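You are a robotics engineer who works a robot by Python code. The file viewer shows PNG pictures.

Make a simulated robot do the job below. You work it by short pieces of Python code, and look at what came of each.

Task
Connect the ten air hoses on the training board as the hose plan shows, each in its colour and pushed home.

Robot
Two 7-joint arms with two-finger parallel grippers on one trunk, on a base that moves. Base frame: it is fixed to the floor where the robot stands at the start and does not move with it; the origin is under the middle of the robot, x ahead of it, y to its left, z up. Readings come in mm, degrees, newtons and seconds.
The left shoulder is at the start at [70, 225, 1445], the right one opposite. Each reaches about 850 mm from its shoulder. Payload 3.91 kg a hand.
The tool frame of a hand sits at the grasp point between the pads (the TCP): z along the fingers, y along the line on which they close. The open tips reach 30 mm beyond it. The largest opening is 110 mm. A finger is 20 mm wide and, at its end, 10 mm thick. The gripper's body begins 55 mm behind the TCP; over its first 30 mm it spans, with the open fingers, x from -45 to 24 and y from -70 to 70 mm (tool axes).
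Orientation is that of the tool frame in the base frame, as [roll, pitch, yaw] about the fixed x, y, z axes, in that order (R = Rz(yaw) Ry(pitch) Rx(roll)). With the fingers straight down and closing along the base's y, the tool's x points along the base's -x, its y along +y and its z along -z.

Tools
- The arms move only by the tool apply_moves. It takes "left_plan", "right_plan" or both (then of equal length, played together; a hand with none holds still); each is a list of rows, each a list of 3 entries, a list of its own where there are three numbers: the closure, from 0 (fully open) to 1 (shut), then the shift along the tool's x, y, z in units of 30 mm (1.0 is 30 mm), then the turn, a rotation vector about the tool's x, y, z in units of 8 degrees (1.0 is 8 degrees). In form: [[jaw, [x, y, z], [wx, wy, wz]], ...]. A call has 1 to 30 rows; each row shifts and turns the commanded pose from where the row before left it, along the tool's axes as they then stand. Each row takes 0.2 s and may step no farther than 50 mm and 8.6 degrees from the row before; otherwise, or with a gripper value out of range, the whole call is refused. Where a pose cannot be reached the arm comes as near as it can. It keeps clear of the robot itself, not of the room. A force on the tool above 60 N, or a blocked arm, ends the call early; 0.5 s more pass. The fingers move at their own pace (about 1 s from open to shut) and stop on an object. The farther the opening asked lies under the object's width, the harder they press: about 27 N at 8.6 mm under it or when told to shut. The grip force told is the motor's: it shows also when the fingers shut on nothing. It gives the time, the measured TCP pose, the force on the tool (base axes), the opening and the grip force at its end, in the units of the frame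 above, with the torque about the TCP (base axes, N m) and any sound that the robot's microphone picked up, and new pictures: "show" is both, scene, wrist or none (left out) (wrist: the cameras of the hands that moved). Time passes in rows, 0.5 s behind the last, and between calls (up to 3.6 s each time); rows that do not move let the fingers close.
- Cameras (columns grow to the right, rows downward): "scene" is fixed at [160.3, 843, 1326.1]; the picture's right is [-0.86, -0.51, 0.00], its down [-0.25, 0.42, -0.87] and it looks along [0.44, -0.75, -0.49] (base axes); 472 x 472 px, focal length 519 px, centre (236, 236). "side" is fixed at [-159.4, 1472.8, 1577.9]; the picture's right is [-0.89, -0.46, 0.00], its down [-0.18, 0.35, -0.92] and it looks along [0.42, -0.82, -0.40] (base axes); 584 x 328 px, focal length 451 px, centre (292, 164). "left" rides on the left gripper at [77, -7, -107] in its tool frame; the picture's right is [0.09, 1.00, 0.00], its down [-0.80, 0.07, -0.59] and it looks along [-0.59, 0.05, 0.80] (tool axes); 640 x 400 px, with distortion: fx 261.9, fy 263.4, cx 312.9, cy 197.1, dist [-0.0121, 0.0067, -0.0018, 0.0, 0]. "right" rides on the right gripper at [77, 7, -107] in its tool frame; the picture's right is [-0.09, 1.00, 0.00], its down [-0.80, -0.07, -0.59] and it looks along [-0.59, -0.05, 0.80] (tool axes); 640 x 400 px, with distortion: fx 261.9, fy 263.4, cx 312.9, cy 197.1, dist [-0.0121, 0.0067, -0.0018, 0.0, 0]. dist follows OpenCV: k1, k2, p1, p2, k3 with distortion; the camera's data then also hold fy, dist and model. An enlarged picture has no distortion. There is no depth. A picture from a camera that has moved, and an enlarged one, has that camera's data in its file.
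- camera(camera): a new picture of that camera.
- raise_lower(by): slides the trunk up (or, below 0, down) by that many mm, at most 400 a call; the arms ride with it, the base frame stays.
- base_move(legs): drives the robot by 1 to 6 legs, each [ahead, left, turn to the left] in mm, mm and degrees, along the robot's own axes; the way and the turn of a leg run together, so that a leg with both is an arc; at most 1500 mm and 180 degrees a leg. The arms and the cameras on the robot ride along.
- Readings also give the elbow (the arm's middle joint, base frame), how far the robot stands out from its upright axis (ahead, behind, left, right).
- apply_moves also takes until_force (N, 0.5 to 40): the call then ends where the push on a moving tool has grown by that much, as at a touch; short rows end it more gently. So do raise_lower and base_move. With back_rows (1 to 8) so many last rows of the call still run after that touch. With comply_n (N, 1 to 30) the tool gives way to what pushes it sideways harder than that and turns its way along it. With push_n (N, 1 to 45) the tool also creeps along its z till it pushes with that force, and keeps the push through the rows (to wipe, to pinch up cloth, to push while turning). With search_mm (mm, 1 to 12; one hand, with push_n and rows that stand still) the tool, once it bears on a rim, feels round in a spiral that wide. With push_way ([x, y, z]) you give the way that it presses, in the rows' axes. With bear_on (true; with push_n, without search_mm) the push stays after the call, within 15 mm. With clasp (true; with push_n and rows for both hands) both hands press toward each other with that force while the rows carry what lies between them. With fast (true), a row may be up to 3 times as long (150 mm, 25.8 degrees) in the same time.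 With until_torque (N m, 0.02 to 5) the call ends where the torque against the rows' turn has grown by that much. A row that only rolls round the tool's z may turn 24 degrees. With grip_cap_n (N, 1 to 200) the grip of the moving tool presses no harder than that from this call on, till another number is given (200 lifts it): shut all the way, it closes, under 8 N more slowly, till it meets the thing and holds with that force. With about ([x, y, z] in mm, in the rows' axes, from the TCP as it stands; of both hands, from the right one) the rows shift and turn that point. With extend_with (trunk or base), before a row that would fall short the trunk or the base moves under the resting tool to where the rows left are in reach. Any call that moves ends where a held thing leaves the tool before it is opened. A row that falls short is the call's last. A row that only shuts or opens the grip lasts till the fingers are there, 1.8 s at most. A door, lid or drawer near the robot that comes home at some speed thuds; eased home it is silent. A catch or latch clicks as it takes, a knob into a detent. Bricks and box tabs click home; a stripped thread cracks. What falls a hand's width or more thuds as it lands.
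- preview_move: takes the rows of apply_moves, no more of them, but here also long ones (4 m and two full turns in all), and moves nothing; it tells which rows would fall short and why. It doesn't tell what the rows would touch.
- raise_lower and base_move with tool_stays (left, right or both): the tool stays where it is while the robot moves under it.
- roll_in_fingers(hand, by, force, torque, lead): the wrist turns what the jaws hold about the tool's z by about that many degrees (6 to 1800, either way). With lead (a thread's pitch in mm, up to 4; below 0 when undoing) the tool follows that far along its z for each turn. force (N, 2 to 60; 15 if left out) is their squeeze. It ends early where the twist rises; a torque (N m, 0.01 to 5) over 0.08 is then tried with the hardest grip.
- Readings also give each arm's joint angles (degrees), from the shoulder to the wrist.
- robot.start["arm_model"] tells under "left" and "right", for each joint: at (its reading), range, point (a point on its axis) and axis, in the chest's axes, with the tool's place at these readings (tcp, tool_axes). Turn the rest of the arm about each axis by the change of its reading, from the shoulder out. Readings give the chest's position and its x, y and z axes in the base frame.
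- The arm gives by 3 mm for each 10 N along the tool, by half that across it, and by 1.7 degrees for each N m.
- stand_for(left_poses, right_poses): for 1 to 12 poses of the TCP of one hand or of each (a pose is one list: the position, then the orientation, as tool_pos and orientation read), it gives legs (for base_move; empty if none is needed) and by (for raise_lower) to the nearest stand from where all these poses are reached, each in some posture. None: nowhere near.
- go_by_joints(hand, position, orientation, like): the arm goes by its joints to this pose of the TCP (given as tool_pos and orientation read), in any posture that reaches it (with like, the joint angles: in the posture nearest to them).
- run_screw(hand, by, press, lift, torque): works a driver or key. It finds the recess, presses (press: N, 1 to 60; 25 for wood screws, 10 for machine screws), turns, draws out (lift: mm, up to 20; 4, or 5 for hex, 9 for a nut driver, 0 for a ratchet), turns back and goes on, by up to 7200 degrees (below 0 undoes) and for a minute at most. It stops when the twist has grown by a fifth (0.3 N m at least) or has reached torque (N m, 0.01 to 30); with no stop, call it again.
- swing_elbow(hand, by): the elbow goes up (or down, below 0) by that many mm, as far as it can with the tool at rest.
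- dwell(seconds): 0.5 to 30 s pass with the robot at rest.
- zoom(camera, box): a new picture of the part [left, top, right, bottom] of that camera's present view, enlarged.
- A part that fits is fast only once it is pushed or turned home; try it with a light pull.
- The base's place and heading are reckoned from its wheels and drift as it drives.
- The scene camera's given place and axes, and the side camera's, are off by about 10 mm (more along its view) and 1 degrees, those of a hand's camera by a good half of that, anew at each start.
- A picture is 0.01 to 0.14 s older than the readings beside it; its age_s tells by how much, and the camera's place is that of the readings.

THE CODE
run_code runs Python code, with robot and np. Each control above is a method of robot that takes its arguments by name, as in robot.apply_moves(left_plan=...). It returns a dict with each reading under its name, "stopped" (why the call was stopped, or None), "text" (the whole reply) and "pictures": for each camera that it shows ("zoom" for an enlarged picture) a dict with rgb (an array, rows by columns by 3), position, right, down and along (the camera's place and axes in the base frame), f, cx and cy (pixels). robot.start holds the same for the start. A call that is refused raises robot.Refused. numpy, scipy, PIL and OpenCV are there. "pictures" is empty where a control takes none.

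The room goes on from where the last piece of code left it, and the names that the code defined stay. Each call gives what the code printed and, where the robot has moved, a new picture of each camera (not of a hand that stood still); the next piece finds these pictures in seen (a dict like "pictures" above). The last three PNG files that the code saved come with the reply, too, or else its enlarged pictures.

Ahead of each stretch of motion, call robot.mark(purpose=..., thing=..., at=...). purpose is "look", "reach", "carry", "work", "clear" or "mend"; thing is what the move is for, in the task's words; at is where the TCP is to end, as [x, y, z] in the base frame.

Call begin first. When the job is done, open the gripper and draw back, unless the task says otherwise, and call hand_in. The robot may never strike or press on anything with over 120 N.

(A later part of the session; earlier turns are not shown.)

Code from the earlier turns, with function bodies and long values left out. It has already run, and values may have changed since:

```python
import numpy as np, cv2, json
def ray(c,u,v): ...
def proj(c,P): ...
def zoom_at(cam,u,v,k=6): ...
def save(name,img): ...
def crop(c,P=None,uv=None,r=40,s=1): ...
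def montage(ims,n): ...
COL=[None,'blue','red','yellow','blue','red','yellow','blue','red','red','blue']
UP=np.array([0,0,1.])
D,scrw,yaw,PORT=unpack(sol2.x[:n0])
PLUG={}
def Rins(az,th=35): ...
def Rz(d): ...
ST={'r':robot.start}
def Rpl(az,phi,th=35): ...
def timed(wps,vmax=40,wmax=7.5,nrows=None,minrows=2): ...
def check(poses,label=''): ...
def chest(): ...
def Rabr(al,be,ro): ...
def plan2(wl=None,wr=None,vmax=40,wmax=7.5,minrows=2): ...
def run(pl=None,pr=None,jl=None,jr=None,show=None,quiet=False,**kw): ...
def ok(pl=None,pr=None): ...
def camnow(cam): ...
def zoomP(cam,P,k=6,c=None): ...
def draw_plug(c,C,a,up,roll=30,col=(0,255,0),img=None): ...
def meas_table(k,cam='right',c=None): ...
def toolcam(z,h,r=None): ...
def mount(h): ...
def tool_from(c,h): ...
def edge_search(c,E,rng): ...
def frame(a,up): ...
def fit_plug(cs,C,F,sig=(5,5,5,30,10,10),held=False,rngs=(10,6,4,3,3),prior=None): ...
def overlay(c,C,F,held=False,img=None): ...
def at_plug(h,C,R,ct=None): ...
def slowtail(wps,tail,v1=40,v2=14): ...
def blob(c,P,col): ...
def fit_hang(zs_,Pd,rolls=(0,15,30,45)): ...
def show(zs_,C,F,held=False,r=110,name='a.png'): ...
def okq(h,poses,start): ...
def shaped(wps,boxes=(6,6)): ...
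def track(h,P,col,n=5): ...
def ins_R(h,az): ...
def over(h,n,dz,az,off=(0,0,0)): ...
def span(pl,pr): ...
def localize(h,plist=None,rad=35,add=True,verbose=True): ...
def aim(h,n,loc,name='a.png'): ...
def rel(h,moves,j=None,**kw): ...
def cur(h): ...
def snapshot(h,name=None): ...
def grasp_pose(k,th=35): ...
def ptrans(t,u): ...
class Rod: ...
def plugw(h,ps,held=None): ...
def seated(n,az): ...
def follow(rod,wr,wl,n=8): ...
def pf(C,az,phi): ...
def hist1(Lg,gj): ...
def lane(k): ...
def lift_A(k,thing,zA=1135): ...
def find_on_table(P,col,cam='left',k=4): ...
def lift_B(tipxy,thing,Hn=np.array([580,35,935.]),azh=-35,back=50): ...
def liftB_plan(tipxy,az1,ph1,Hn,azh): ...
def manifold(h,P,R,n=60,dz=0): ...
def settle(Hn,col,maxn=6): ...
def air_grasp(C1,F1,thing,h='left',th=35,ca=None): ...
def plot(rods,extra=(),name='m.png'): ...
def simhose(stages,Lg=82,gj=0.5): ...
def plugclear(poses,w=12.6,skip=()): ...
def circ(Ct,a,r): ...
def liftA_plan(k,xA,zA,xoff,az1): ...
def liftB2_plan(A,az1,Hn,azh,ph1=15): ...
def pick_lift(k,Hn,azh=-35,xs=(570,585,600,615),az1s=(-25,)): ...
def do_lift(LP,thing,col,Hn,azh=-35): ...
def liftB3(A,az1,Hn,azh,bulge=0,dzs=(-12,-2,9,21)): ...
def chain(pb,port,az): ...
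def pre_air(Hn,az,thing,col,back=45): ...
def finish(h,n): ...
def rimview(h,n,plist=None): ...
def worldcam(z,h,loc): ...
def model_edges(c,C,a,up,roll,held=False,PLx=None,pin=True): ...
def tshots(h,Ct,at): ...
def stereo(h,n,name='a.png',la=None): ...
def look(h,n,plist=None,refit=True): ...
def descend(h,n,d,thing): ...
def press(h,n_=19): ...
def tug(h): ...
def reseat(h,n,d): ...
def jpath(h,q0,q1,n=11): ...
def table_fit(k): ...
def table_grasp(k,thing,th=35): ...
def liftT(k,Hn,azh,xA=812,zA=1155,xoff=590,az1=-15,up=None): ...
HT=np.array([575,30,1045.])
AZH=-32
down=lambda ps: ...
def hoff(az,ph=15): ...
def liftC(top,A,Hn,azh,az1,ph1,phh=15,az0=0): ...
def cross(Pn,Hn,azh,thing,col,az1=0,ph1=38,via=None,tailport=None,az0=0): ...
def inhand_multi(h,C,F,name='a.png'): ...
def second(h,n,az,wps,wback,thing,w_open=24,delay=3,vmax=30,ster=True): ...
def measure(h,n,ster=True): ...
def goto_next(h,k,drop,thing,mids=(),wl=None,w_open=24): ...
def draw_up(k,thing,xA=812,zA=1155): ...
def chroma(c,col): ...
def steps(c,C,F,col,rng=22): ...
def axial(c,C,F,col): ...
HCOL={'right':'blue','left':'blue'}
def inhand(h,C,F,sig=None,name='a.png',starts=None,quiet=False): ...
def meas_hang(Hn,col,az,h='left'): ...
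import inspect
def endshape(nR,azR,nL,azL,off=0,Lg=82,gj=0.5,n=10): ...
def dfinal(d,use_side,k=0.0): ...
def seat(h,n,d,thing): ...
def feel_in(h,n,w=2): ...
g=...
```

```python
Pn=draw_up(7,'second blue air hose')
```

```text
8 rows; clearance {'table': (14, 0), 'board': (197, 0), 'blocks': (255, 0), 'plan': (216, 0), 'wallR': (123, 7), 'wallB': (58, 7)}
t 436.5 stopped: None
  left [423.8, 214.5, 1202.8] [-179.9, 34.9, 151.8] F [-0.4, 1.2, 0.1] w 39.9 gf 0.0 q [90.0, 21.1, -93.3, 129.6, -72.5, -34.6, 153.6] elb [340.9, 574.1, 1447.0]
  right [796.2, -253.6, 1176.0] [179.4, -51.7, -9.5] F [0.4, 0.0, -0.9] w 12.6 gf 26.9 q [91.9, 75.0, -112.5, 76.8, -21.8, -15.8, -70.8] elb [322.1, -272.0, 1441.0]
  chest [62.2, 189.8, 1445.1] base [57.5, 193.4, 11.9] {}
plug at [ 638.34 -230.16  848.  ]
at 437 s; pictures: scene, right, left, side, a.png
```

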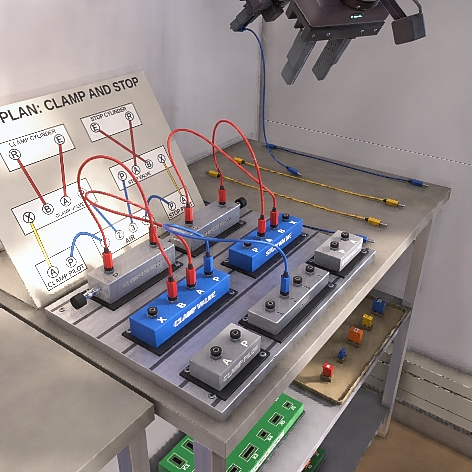

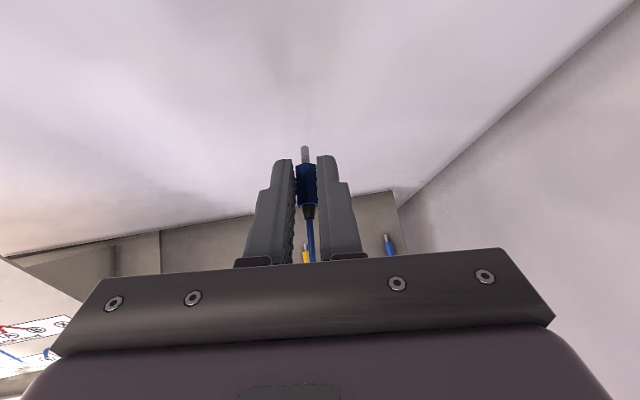

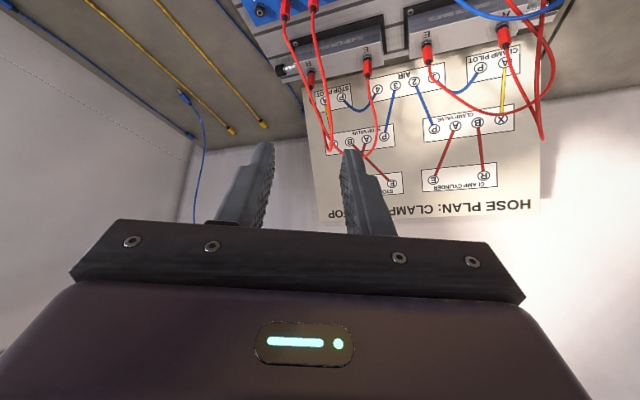

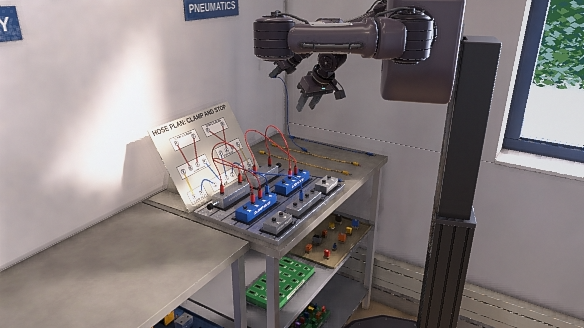

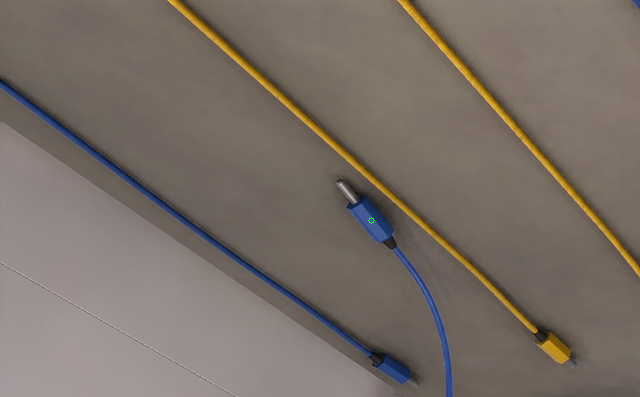

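```python
HG=cross(Pn,HT,AZH,'second blue air hose','blue',az1=0,ph1=38,tailport=('SV_P',210),az0=-9.5); print(HG)
```

```text
R 28 rows; clearance {'table': (312, 0), 'board': (384, 0), 'blocks': (391, 0), 'plan': (260, 0), 'wallR': (125, 0), 'wallB': (68, 0)}
L 28 rows; clearance {'table': (199, 27), 'board': (183, 27), 'blocks': (150, 27), 'plan': (252, 27), 'wallR': (422, 27), 'wallB': (362, 27)}
chain: right hand would fall short: row 22, 23, 24, 25 (row 22: the arm would meet the other arm; short by 4.0 mm and 1.0 degrees; another posture of the arm reaches the last po
t 443.3 stopped: None
  left [518.4, 64.2, 1069.9] [-179.8, 35.0, 148.2] F [-1.0, -0.2, 0.2] w 39.9 gf 0.1 q [77.6, -7.2, -106.5, 83.7, -45.5, -34.5, 126.1] elb [371.5, 432.8, 1374.5]
  right [619.9, 0.8, 1428.6] [179.9, -40.1, -32.1] F [0.9, -0.1, 0.0] w 12.6 gf 27.0 q [155.4, 35.5, -134.1, 111.7, -84.3, 6.8, 11.1] elb [318.6, -147.7, 1665.0]
  chest [61.2, 191.9, 1443.3] base [57.5, 193.4, 11.9] {"left joints allow a turn about the tool's z of": [80.0, -140.0], "right joints allow a turn about the tool's z of": [160.0, -180.0]}
track (mm) [[-18.4, 3.8], [23.9, -0.8], [-0.9, -10.7], [-4.5, 7.7]]
track (mm) [[-0.0, -0.0], [0.0, -0.0], [0.0, 0.0], [0.0, 0.0]]
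hang [ 573.49   27.58 1049.33] [-0.  0. -1.] edge az 150.7 {'n': 94, 'inl': 0.62, 'med': 0.71, 'sd': array([0.32, 0.09, 0.91, 1.14, 0.51, 0.23])}
(array([ 573.49,   27.58, 1049.33]), array([[-0.  , -0.49, -0.87],
       [ 0.  , -0.87,  0.49],
       [-1.  ,  0.  ,  0.  ]]))
at 477 s; pictures: scene, right, left, side, b.png
```

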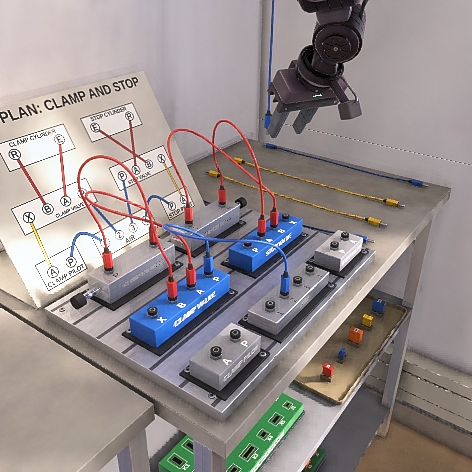

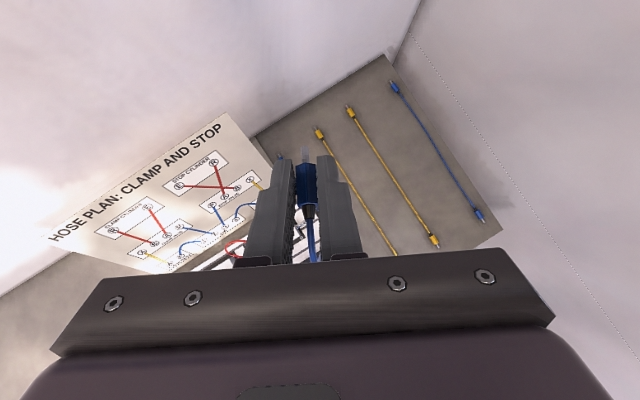

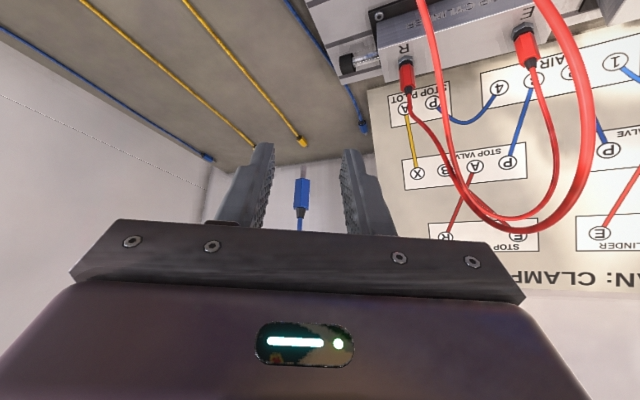

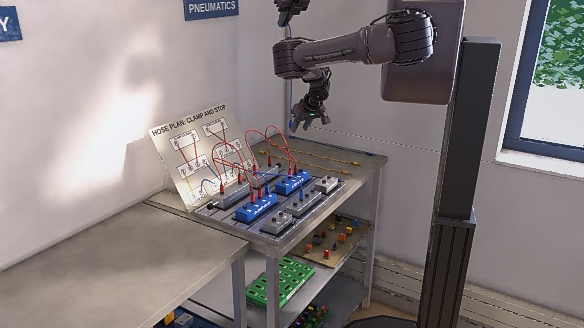

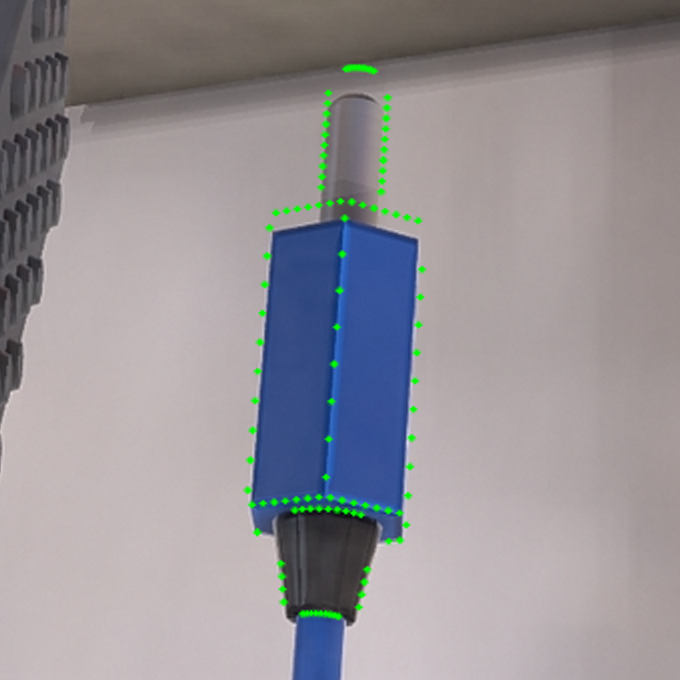

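```python
def meas_hang(Hn,col,az,h='left'):
    zl=zoomP(h,Hn,k=5); b=blob(zl,Hn,col); o,d=ray(zl,*b); P=o+d*((Hn-o)@d); F=frame(-UP,Rz(az)@[1,0,0])
    C,F,info=fit_plug([zl],P,F,sig=(15,15,15,20,0.6,1.5),rngs=(8,5,3))
    for it in range(2):
        C,q=axial(zl,C,F,col)
        C,F,info=fit_plug([zl],C,F,sig=(0.1,3,0.1,20,0.3,1.5),rngs=(4,3))
    C,q=axial(zl,C,F,col)
    print('hang',C,F[:,0],'edge az %.1f'%np.degrees(np.arctan2(F[1,2],F[0,2])),info,q); return zl,C,F
zl,C1,F1=meas_hang(HT,'blue',150); show([zl],C1,F1,r=170,name='b.png'); HG=(C1,F1)
```

```text
hang [ 583.18   21.43 1046.06] [-0. -0. -1.] edge az 150.8 {'n': 109, 'inl': 0.78, 'med': 0.21, 'sd': array([0.06, 0.06, 0.09, 0.82, 0.26, 0.21])} [75, 81]
at 477 s; pictures: b.png
```

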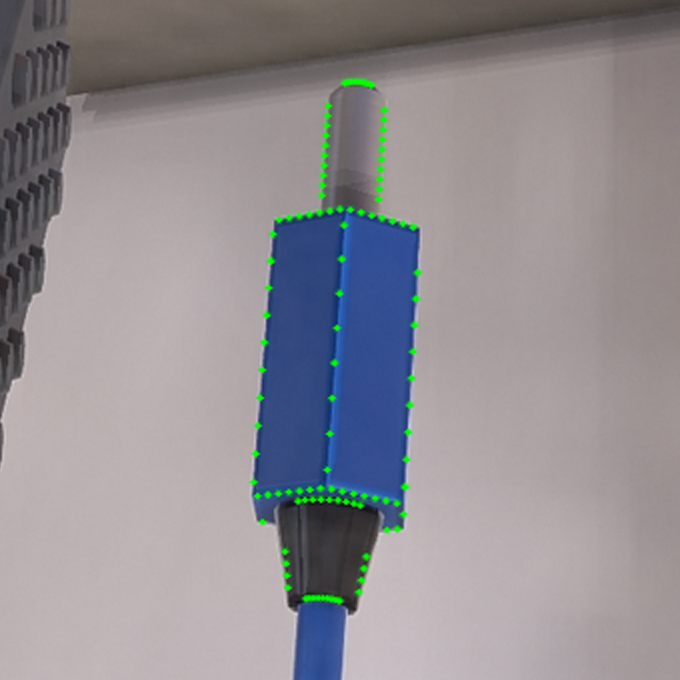

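```python
zs=zoomP('scene',C1,k=6); b=blob(zs,C1,'blue'); print(b,proj(zs,C1),proj(zs,np.array([573.49,27.58,1049.33])))
show([zs],C1,F1,r=70,name='b.png')
e=np.linalg.norm(np.array(b)[:1]-proj(zs,C1)[:1]); print(e)
if e<6: air_grasp(*HG,'second blue air hose, second plug')
```

```text
[235.11 240.5 ] [236.16 235.86] [255.56 235.73]
1.0470850381184391
 6 rows; clearance {'table': (196, 4), 'board': (180, 4), 'blocks': (147, 5), 'plan': (204, 5), 'wallR': (388, 4), 'wallB': (308, 4)}
t 479.2 stopped: None
  left [569.5, 28.9, 1065.7] [-179.8, 35.0, 150.6] F [-0.1, -0.3, 0.1] w 12.5 gf 26.8 q [75.7, -17.2, -105.8, 64.3, -44.0, -28.8, 121.6] elb [365.7, 376.3, 1367.9]
  right [619.9, 0.8, 1428.5] [179.9, -40.1, -32.0] F [-0.2, 0.3, -0.4] w 12.6 gf 26.7 q [155.4, 35.5, -134.1, 111.7, -84.3, 6.8, 11.2] elb [321.1, -148.0, 1667.9]
  chest [61.0, 191.1, 1444.5] base [57.5, 193.4, 11.9] {"left joints allow a turn about the tool's z of": [20.0, -110.0]}
expected in tool [-2.16 -0.69 25.03] [ 0.57 -0.    0.82]
left in hand [ 0.01 -0.   23.82] angle 35.1 side 0.0 tip [14.96  0.   45.09] contrast [65, 20] corner h -11.7
at 479 s; pictures: scene, left, side, b.png, a.png
```

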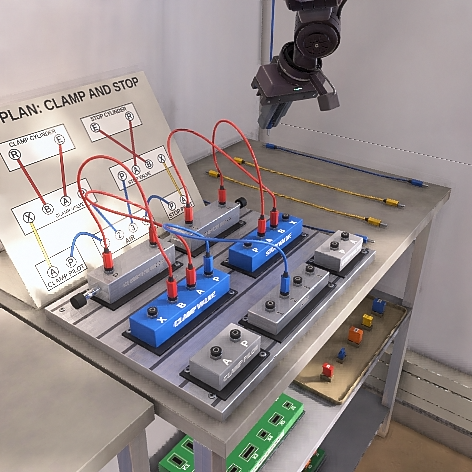

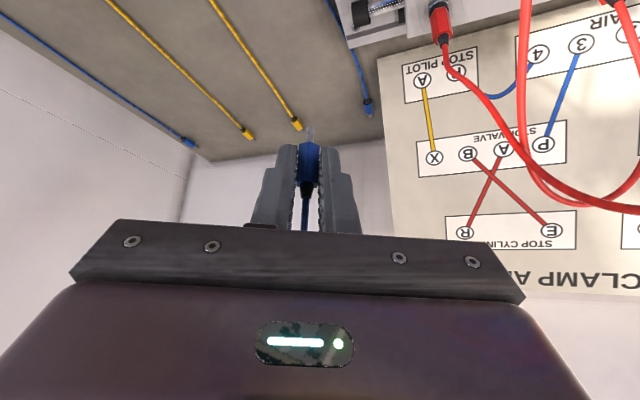

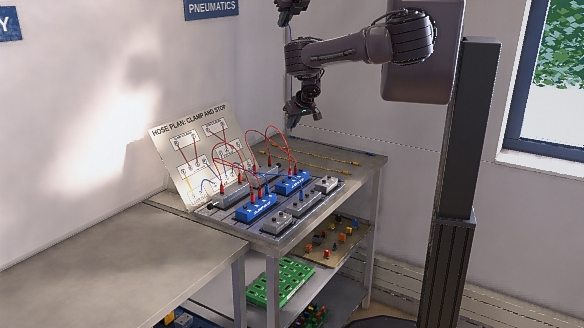

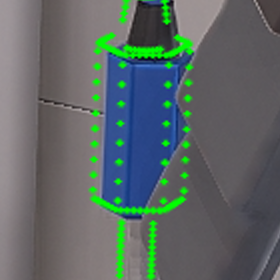

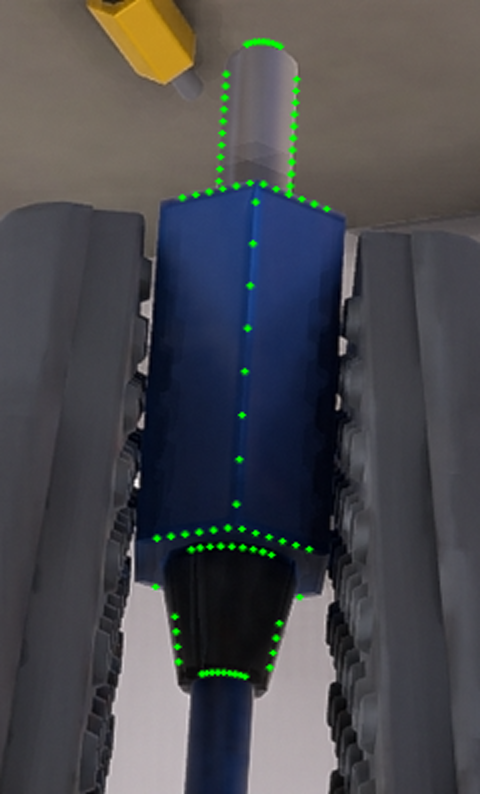

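```python
def carry(wl,wr,h,n,az,thing,lead=6,vl=34,vr=31,go=True,mingap=170):
    if h=='right':
        pr=timed(wr,vmax=vr); pl=timed(wl,vmax=vl,nrows=max(2,len(pr)-lead)); N=max(len(pl),len(pr)); pl=pl+[pl[-1]]*(N-len(pl)); pr=[wr[0]]*(N-len(pr))+pr
        X=(pl+[pl[-1]],pr+[over(h,n,-25,az)])
    else:
        pl,pr=plan2(wl,wr,vmax=vr); X=(pl+[over(h,n,-25,az)],pr+[pr[-1]])
    check(pl,'L');check(pr,'R');span(pl,pr); gap=[int(np.linalg.norm(a[0]-b[0])) for a,b in zip(pl,pr)]
    print(plugclear(pl),plugclear(pr),plugclear([over(h,n,-14,az)],24),'gap',min(gap))
    good=len(pl)<=29 and ok(*X) and min(gap)>mingap; print(good)
    if not(good and go): return pl,pr
    robot.mark(purpose='carry',thing=thing,at=list((pr if h=='right' else pl)[-1][0])); run(pl,pr,show='both')
    return measure(h,n)
L0,R0=cur('left'),cur('right'); azR=197
wr=[R0,at_plug('right',[525,50,1300],Rpl(290,50)),over('right','SV_P',215,232,off=(-65,-45,0)),over('right','SV_P',62,azR,off=(-18,-4,0)),over('right','SV_P',13,azR)]
wl=[L0,at_plug('left',[470,120,1080],Rins(155)),at_plug('left',[430,260,1095],Rins(150)),at_plug('left',[445,385,1095],Rins(140))]
pl,pr=carry(wl,wr,'right','SV_P',azR,'',go=False,lead=7)
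```

```text
L 27 rows; clearance {'table': (198, 0), 'board': (182, 0), 'blocks': (148, 0), 'plan': (212, 0), 'wallR': (392, 0), 'wallB': (316, 0)}
R 27 rows; clearance {'table': (88, 26), 'board': (72, 26), 'blocks': (38, 26), 'plan': (223, 26), 'wallR': (356, 10), 'wallB': (259, 0)}
span [338, 325, 308, 291, 275, 259, 245, 231, 219, 209, 201, 194, 191, 189, 191, 195, 202, 211, 215, 213, 207, 205, 209, 219, 233, 244, 250]
(np.float64(124.2), 'SC_R', 0) (np.float64(14.2), 'SV_A', 26) (np.float64(5.2), 'SV_A', 0) gap 214
True
at 479 s; pictures: scene, side
```

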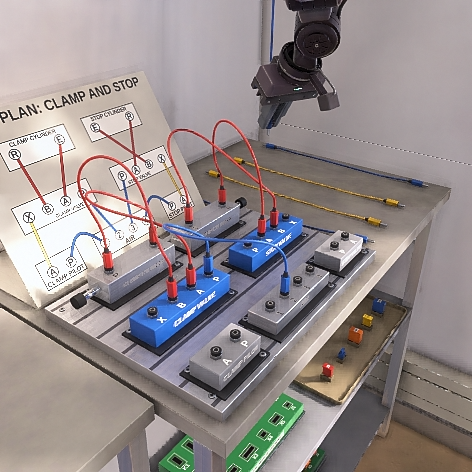

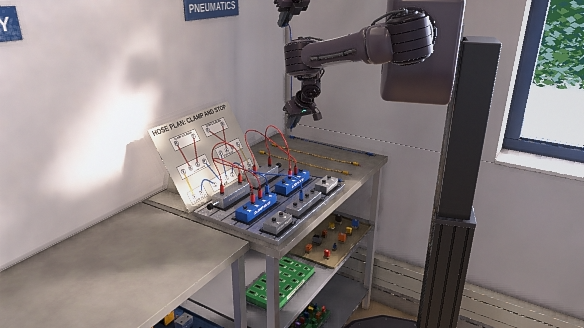

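```python
d=carry(wl,wr,'right','SV_P',azR,'second blue air hose to stop valve P',lead=7)
```

```text
L 27 rows; clearance {'table': (198, 0), 'board': (182, 0), 'blocks': (148, 0), 'plan': (212, 0), 'wallR': (392, 0), 'wallB': (316, 0)}
R 27 rows; clearance {'table': (88, 26), 'board': (72, 26), 'blocks': (38, 26), 'plan': (223, 26), 'wallR': (356, 10), 'wallB': (259, 0)}
span [338, 325, 308, 291, 275, 259, 245, 231, 219, 209, 201, 194, 191, 189, 191, 195, 202, 211, 215, 213, 207, 205, 209, 219, 233, 244, 250]
(np.float64(124.2), 'SC_R', 0) (np.float64(14.2), 'SV_A', 26) (np.float64(5.2), 'SV_A', 0) gap 214
True
t 485.6 stopped: None
  left [432.5, 392.2, 1114.7] [179.9, 35.0, 140.3] F [0.1, -0.2, -0.6] w 12.5 gf 27.1 q [91.5, 64.7, -118.5, 129.5, -31.3, -19.2, 88.4] elb [164.5, 717.8, 1438.5]
  right [497.4, 200.6, 956.1] [179.8, 35.0, -163.3] F [0.1, 0.3, -0.4] w 12.6 gf 26.7 q [71.9, 29.7, -124.7, 104.6, -25.0, -55.5, 138.5] elb [444.5, -89.5, 1346.5]
  chest [62.6, 194.0, 1442.4] base [57.5, 193.4, 11.9] {"left joints allow a turn about the tool's z of": [260.0, -80.0], "right joints allow a turn about the tool's z of": [190.0, -340.0]}
right in hand [-7.15 -0.01 26.38] angle 35.0 side -0.2 tip [ 7.77 -0.09 47.68] contrast [123, 32] corner h -4.4
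loc right ['CV_X', 'SV_X', 'SV_P'] corr [-2.03 -0.11 -0.95  0.07  0.03  0.05] res [0.1 0.2 0.2] sd [0.24 0.18 0.15]
tip->port (base) [  1.85  -3.73 -11.79] plug axis [ 0.  0. -1.]
loc left ['CV_X', 'SV_P', 'SP_A', 'SP_P', 'A4'] corr [-0.7   1.12 -0.1  -0.04  0.07  0.02] res [0.  0.1 0.2 0.2 0.4] sd [0.59 0.37 0.39]
side view shift (np.int64(6), np.float64(4.347941091098174), np.float64(0.09457576303145365)) along [0.83 0.56 0.  ]
at 486 s; pictures: scene, right, left, side, b.png, a.png
```

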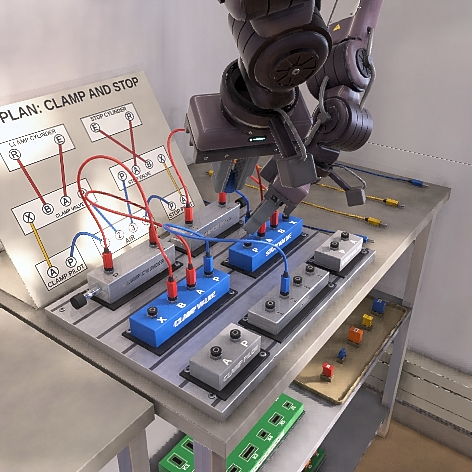

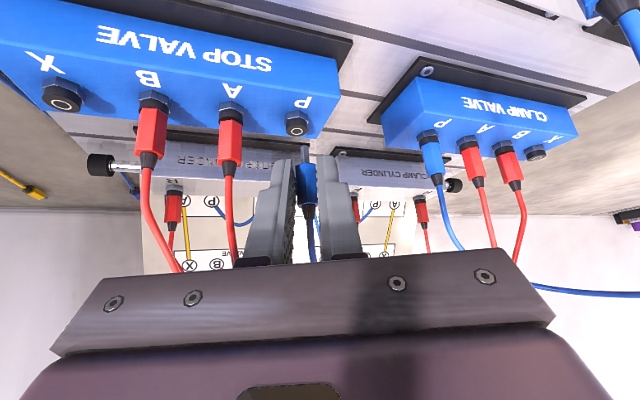

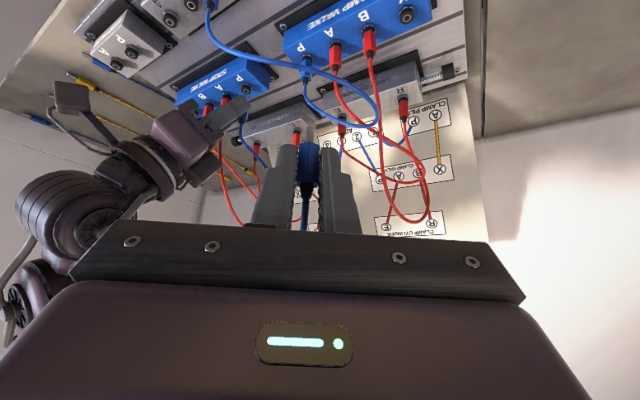

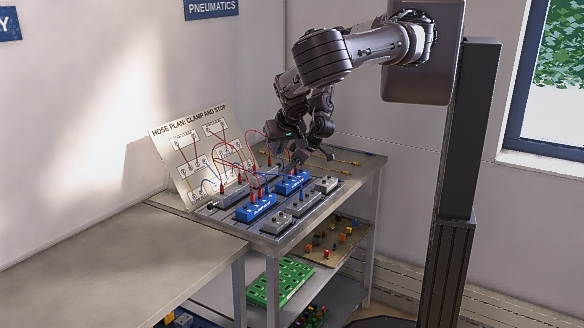

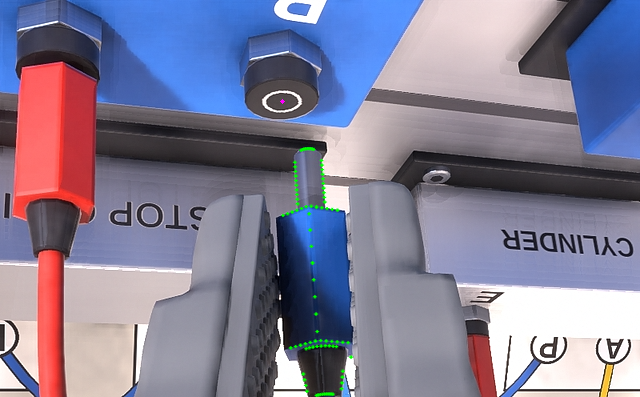

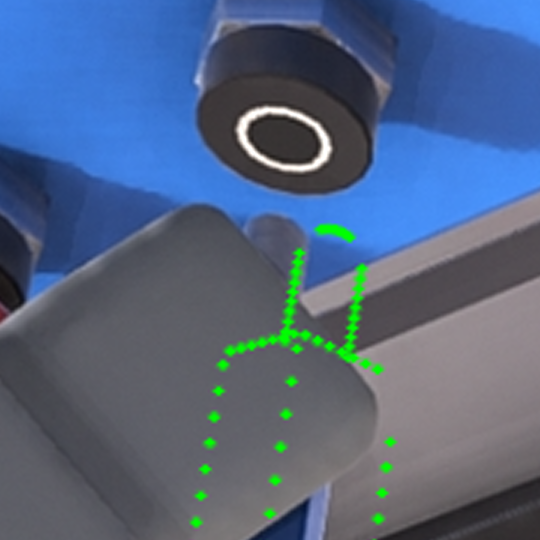

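```python
dd=dfinal(d,False,0.0); print(dd)
seat('right','SV_P',dd,'second blue air hose into stop valve P')
```

```text
[  1.85  -3.73 -11.79]
t 487.2 stop stopped in row 5 ( depth ~2.0 F [0.4, 1.9, 0.5]
ON THE RIM
right in hand [-7.18 -0.01 26.44] angle 35.0 side -0.2 tip [ 7.74 -0.09 47.73] contrast [109, 29] corner h -4.4
loc right ['CV_X', 'SV_X'] corr [-1.66 -0.59 -0.43  0.04  0.02 -0.03] res [0.  0.1] sd [0.42 0.56 0.28]
tip->port (base) [0.21 0.29 1.51] plug axis [ 0.    0.01 -1.  ]
at 487 s; pictures: scene, right, side, a.png
```

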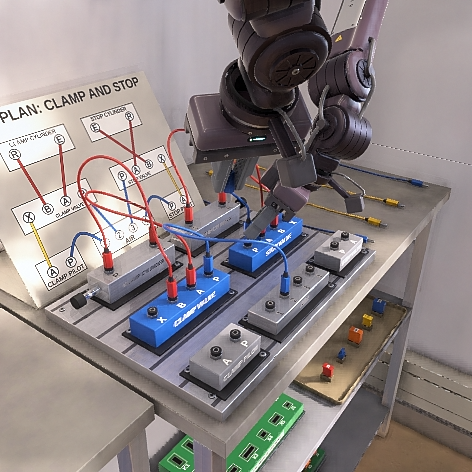

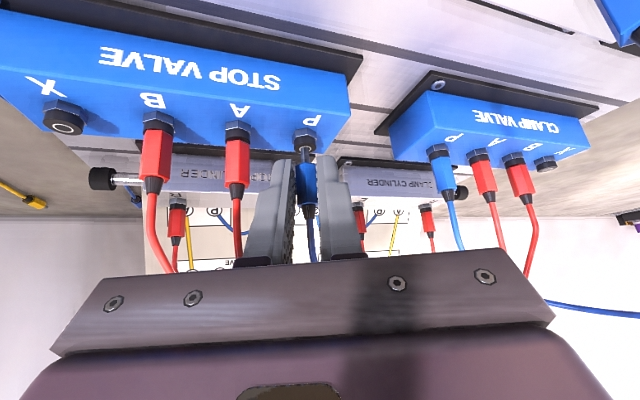

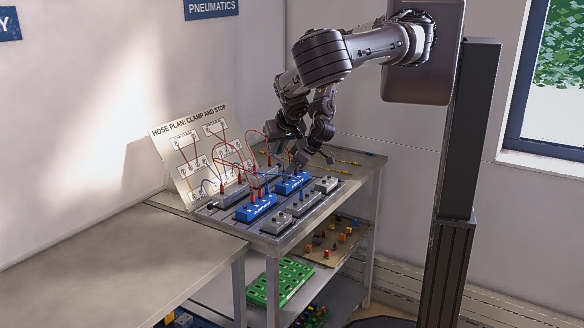

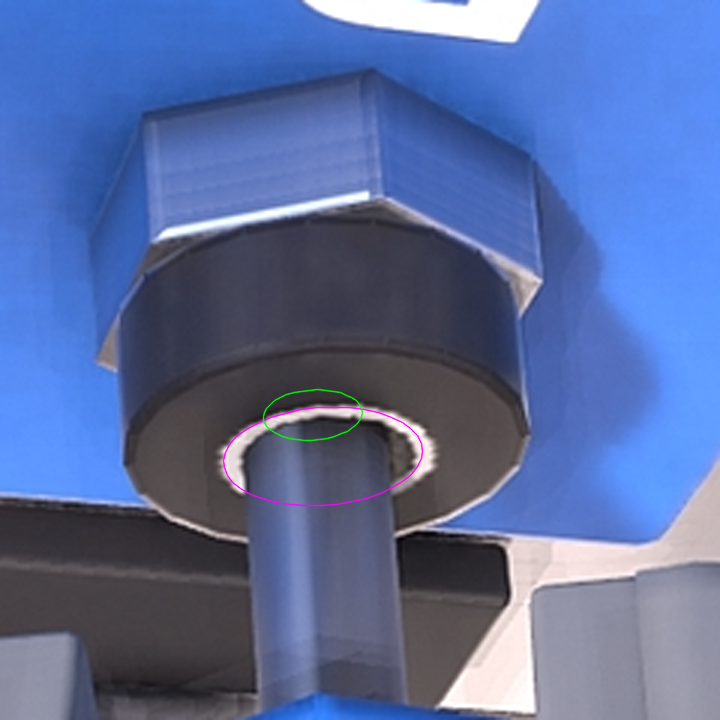

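```python
feel_in('right','SV_P',1.5)
```

```text
t 490.2 stop: stopped in row 3 (right hand): it sank and bears again, or is held from two sides; the commanded pose is now the measured one | moved [  0.3    0.27 -12.07] turn [-0.   -1.15 -0.03] F [-1.0, 1.0, 2.3] T [0.04, 0.04, 0.03] w 12.6 {'left_mean force': [0.09, 0.11, -0.07], 'right_mean force': [-0.8, 0.95, 7.13], 'the right tool went since the first touch': [-0.1, 0.6, -12.7], 'heard': 'snap', 'stopped in row 3 (right hand)': 'it sank and bears again, or is held from two sides; the commanded pose is now the measured one'}
t 490.9 stop: None | moved [ 0.11 -0.08 -0.56] turn [-0.11  0.27 -0.04] F [-1.1, 1.1, -3.6] T [-0.02, 0.11, 0.02] w 12.6 {}
SEATED SV_P
at 491 s; pictures: scene, right, side, a.png
```

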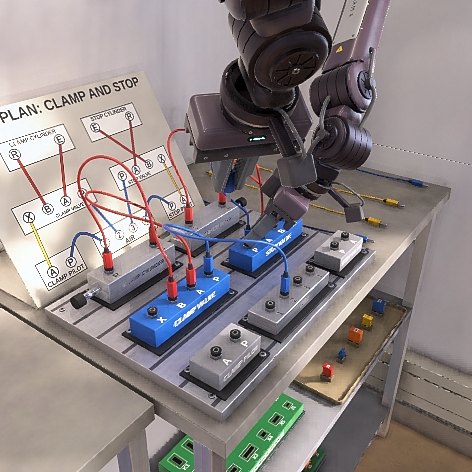

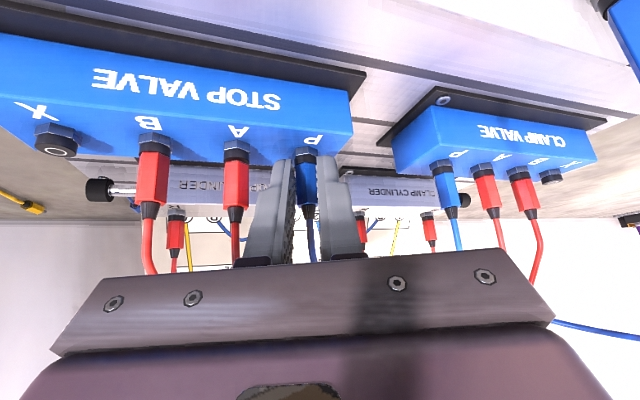

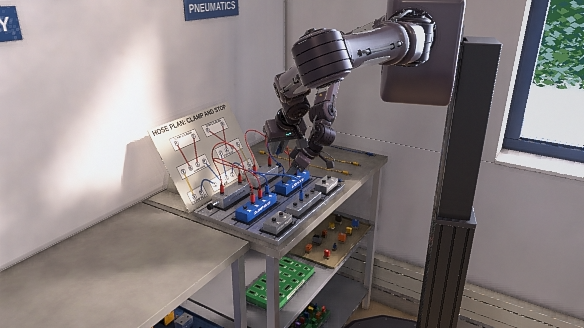

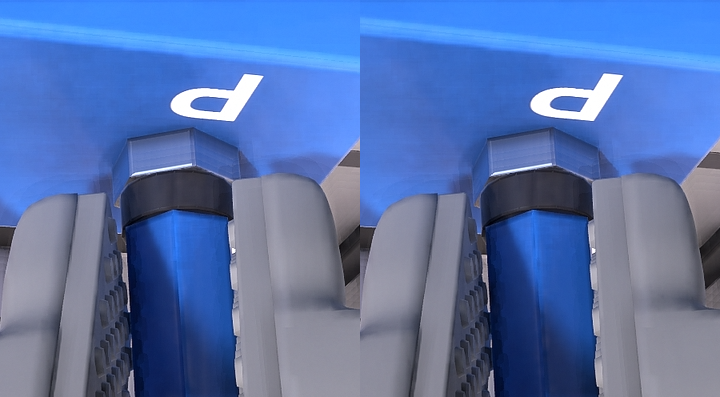

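```python
d=second('left','A3',185,[over('left','A3',150,165,off=(-2,40,0)),over('left','A3',60,183,off=(-6,1,0))],[(np.array([440,140,1030.]),Rins(215)),(np.array([420,45,1050.]),Rins(242))],'second blue air hose to AIR 3',delay=5,vmax=24,w_open=22)
```

```text
left 19 rows; clearance {'table': (82, 18), 'board': (66, 18), 'blocks': (40, 18), 'plan': (315, 18), 'wallR': (573, 18), 'wallB': (467, 0)}
right 19 rows; clearance {'table': (61, 0), 'board': (45, 0), 'blocks': (12, 0), 'plan': (208, 0), 'wallR': (292, 10), 'wallB': (393, 0)}
(np.float64(14.1), 'A2', 19) (np.float64(15.7), 'SV_A', 0) (np.float64(8.4), 'A2', 0)
t 496.7 stopped: None
  left [392.2, 244.7, 951.4] [179.7, 35.2, -175.0] F [0.1, -0.2, -0.1] w 12.5 gf 27.0 q [56.0, 15.7, -113.5, 102.8, -41.8, -72.6, 148.8] elb [298.4, 537.2, 1269.8]
  right [419.9, 42.5, 1050.1] [-179.4, 35.5, -117.6] F [-0.1, -0.4, 0.5] w 25.6 gf 0.1 q [88.0, 91.2, -136.0, 132.3, -16.2, -13.9, 56.3] elb [237.3, -306.6, 1427.2]
  chest [60.5, 191.2, 1441.9] base [57.5, 193.4, 11.9] {"left joints allow a turn about the tool's z of": [140.0, -190.0], "right joints allow a turn about the tool's z of": [110.0, -220.0]}
left in hand [ 0.32 -0.05 23.91] angle 35.1 side 0.0 tip [15.27 -0.05 45.18] contrast [124, 22] corner h -11.9
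loc left ['CV_X', 'SV_X', 'CP_P', 'CP_A', 'SP_P', 'A4', 'A3', 'A1'] corr [-1.05 -0.54  0.69  0.04  0.05 -0.04] res [0.1 0.3 0.2 0.2 0.3 0.3 0.1 0.2] sd [0.09 0.11 0.09]
tip->port (base) [  2.29   0.18 -12.59] plug axis [ 0.    0.01 -1.  ]
loc right ['SV_X', 'CP_A', 'SP_A', 'SP_P', 'A4', 'A3'] corr [-0.72 -1.59 -1.14  0.13  0.15  0.07] res [0.2 0.3 0.1 0.3 0.3 0.2] sd [0.36 0.21 0.35]
side view shift (np.int64(15), np.float64(0.30262275598053634), np.float64(-0.2155792334967303)) along [-0.99  0.16  0.  ]
at 497 s; pictures: scene, right, left, side, b.png, a.png
```

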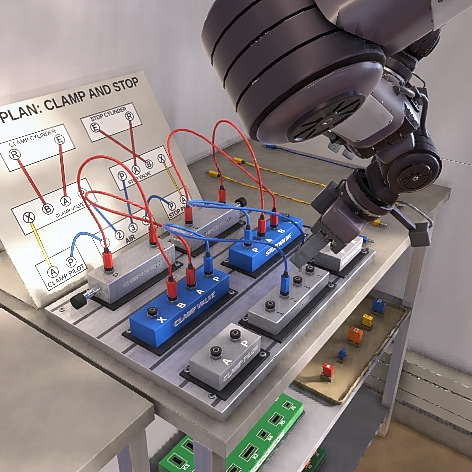

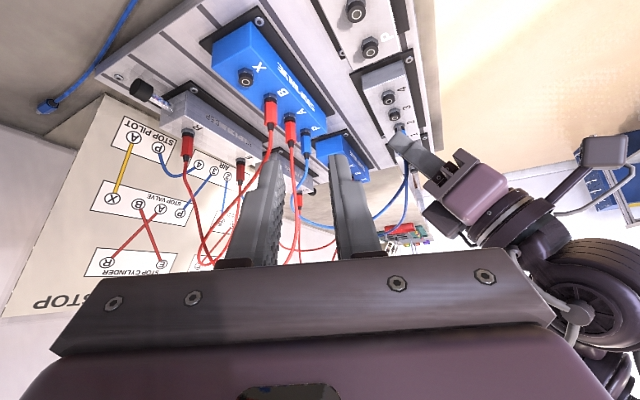

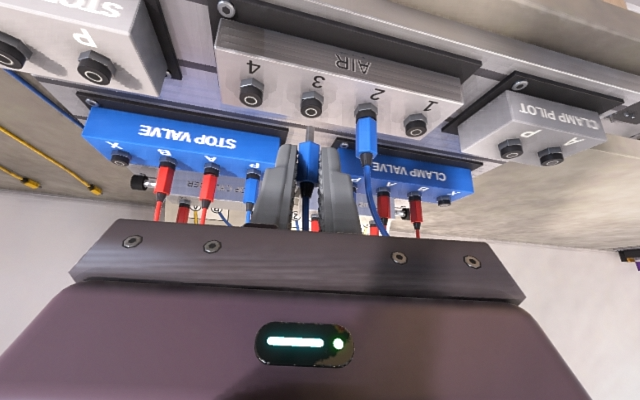

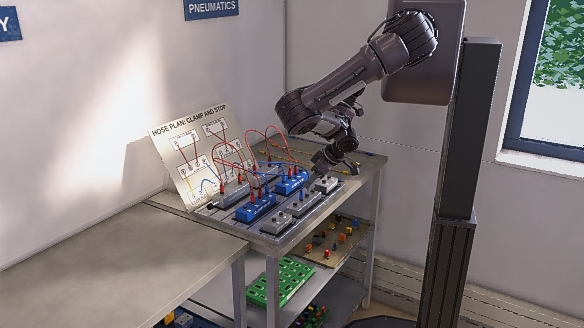

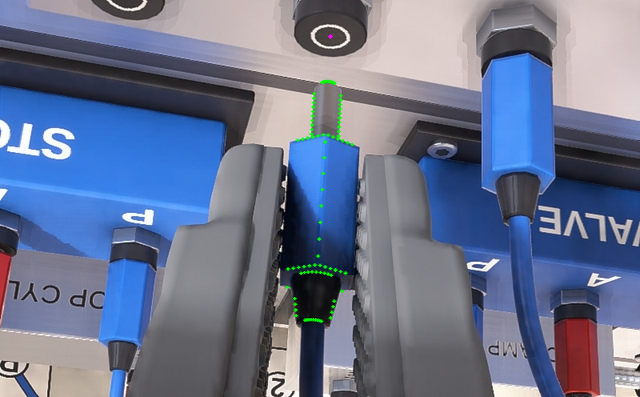

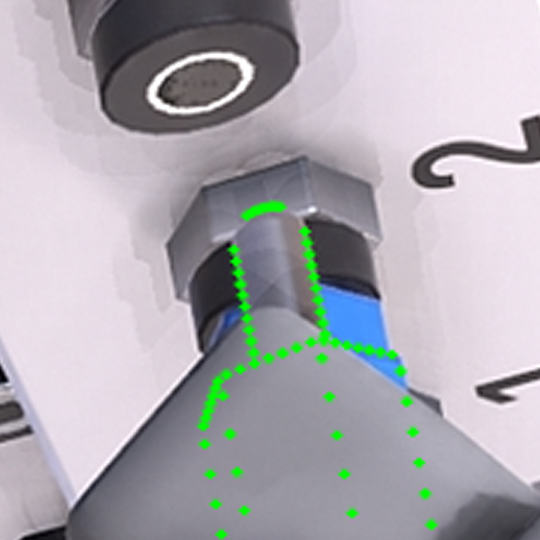

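```python
def seat(h,n,d,thing):
    dep=descend(h,n,d,thing)
    if dep>6: return finish(h,n)
    dr=rimview(h,n); ST['d']=dr
    if np.linalg.norm(dr[:2])<1.3 and dep>0.6: print('in the mouth'); return feel_in(h,n,1.5)
    print('ON THE RIM'); return False
dd=dfinal(d,True,0.0); print(dd)
seat('left','A3',dd,'second blue air hose into AIR 3')
```

```text
side view says 0.38
[  2.56   0.21 -12.77]
t 498.8 stop stopped in row 7 ( depth ~8.7 F [2.7, -1.3, -3.5]
t 500.0 stop: None | moved [-0.55 -0.16 -4.75] turn [-0.2  -0.51  0.07] F [0.1, 2.4, 18.0] T [0.06, -0.14, 0.04] w 12.5 {'left_mean force': [1.03, 1.11, 11.36], 'right_mean force': [-0.14, 0.19, 0.05], 'heard': 'snap'}
t 500.7 stop: None | moved [ 0.47 -0.18 -0.09] turn [-0.09  0.78 -0.07] F [1.7, -0.3, -5.2] T [-0.06, 0.01, 0.01] w 12.5 {}
SEATED A3
at 501 s; pictures: scene, left, side, a.png
```

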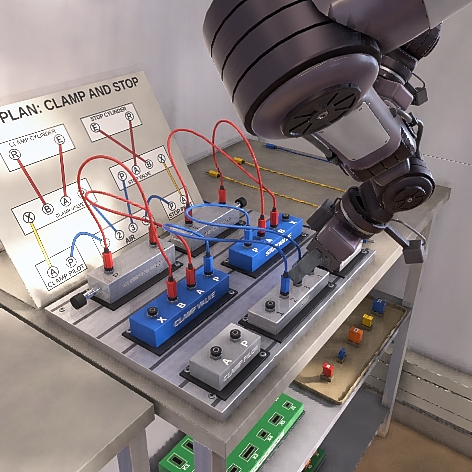

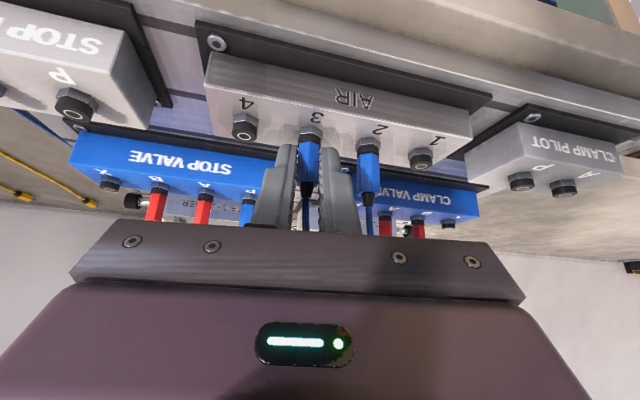

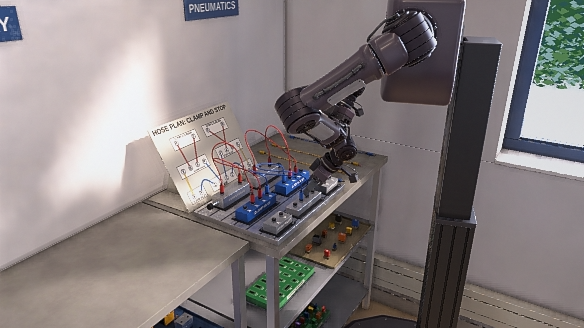

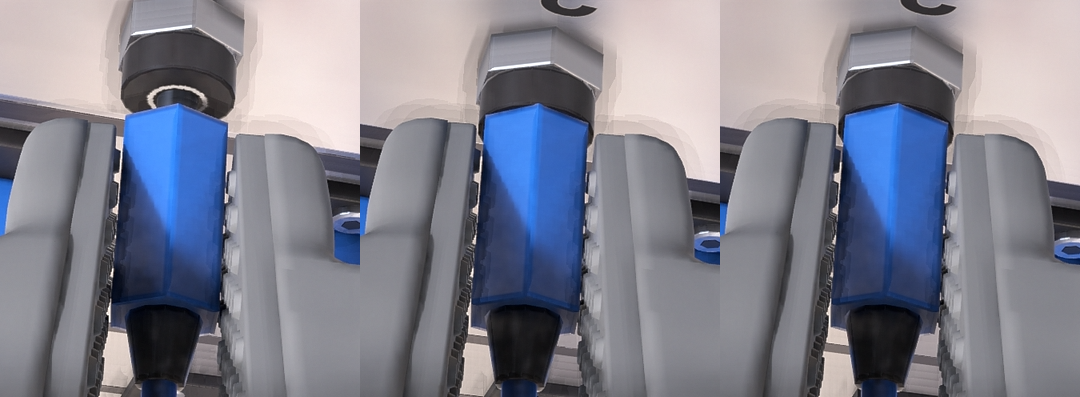

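```python
PCOL={n:'red' for n in('CV_A','CC_E','CC_R','CV_B','SC_E','SV_B','SV_A','SC_R')}
PCOL.update({n:'blue' for n in('CV_P','A2','SV_P','A3','CP_P','A1','SP_P','A4')}); PCOL.update({n:'yellow' for n in('CV_X','CP_A','SV_X','SP_A')})
def heights(h,names,name='a.png',loc=None):
    loc=loc or localize(h,add=False,verbose=False); ims=[]; c0=camnow(h)
    for n in names:
        C=PORT[n]+[0,0,12]; u=proj(c0,C)
        if not(15<u[0]<625 and 15<u[1]<385): continue
        c=worldcam(zoom_at(h,*u,k=6),h,loc); v=c['position']-C; F=frame(-UP,v*[1,1,0]/np.linalg.norm(v[:2]))
        X,uv,t,q=steps(c,C,F,PCOL[n],10)[1]; J=(proj(c,X+UP)-proj(c,X))@t; dz=((uv-proj(c,X))@t)/J
        print(n,'proud %.2f'%dz,'contrast %.0f px/mm %.1f'%(q,J))
        im=c['rgb'].copy()
        for Y,col in((circ(PORT[n],UP,6.9),(255,0,255)),(circ(PORT[n]+[0,0,32],UP,2.0),(0,255,0))): cv2.polylines(im,[proj(c,Y).round().astype(np.int32)],False,col,1,cv2.LINE_AA)
        s=np.linalg.norm(proj(c,C+UP*26)-proj(c,C)); im=crop({**c,'rgb':im},C+[0,0,2],r=int(max(40,s)),s=1); im=cv2.resize(im,(300,300),interpolation=cv2.INTER_CUBIC); cv2.putText(im,n,(4,16),0,0.6,(255,255,255),2); ims.append(im)
    save(name,montage(ims+[ims[0]*0]*(-len(ims)%4),4))
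heights('left',['A2','A3','SV_P','SV_A','SV_B','CV_A','CV_B'],'a.png'); heights('right',['SV_B','SV_A','SV_P','SC_R','SC_E'],'b.png')
```

```text
loc left ['SV_X', 'CP_P', 'CP_A', 'SP_P', 'A4', 'A1'] corr [-1.61 -0.3  -0.05  0.08  0.04 -0.04] res [0.5 0.3 0.1 0.5 0.3 0.2] sd [0.09 0.13 0.09]
A2 proud 0.41 contrast 54 px/mm 9.8
A3 proud -0.31 contrast 22 px/mm 10.3
SV_P proud 1.55 contrast 0 px/mm 6.5
SV_A proud -0.18 contrast 0 px/mm 6.8
SV_B proud -0.49 contrast 0 px/mm 7.1
CV_A proud 0.17 contrast -0 px/mm 5.8
CV_B proud 0.08 contrast -0 px/mm 5.7
loc right ['SV_X', 'CP_P', 'CP_A', 'SP_A', 'SP_P', 'A4'] corr [-1.09 -1.91 -2.02  0.15  0.16  0.06] res [0.3 0.2 0.4 0.3 0.1 0.3] sd [0.36 0.21 0.36]
SV_B proud 0.19 contrast 162 px/mm 5.0
SV_A proud 1.63 contrast 166 px/mm 4.5
SV_P proud -0.18 contrast 130 px/mm 4.2
SC_R proud 0.12 contrast 105 px/mm 4.5
SC_E proud 0.75 contrast 97 px/mm 3.7
at 501 s; pictures: a.png, b.png
```

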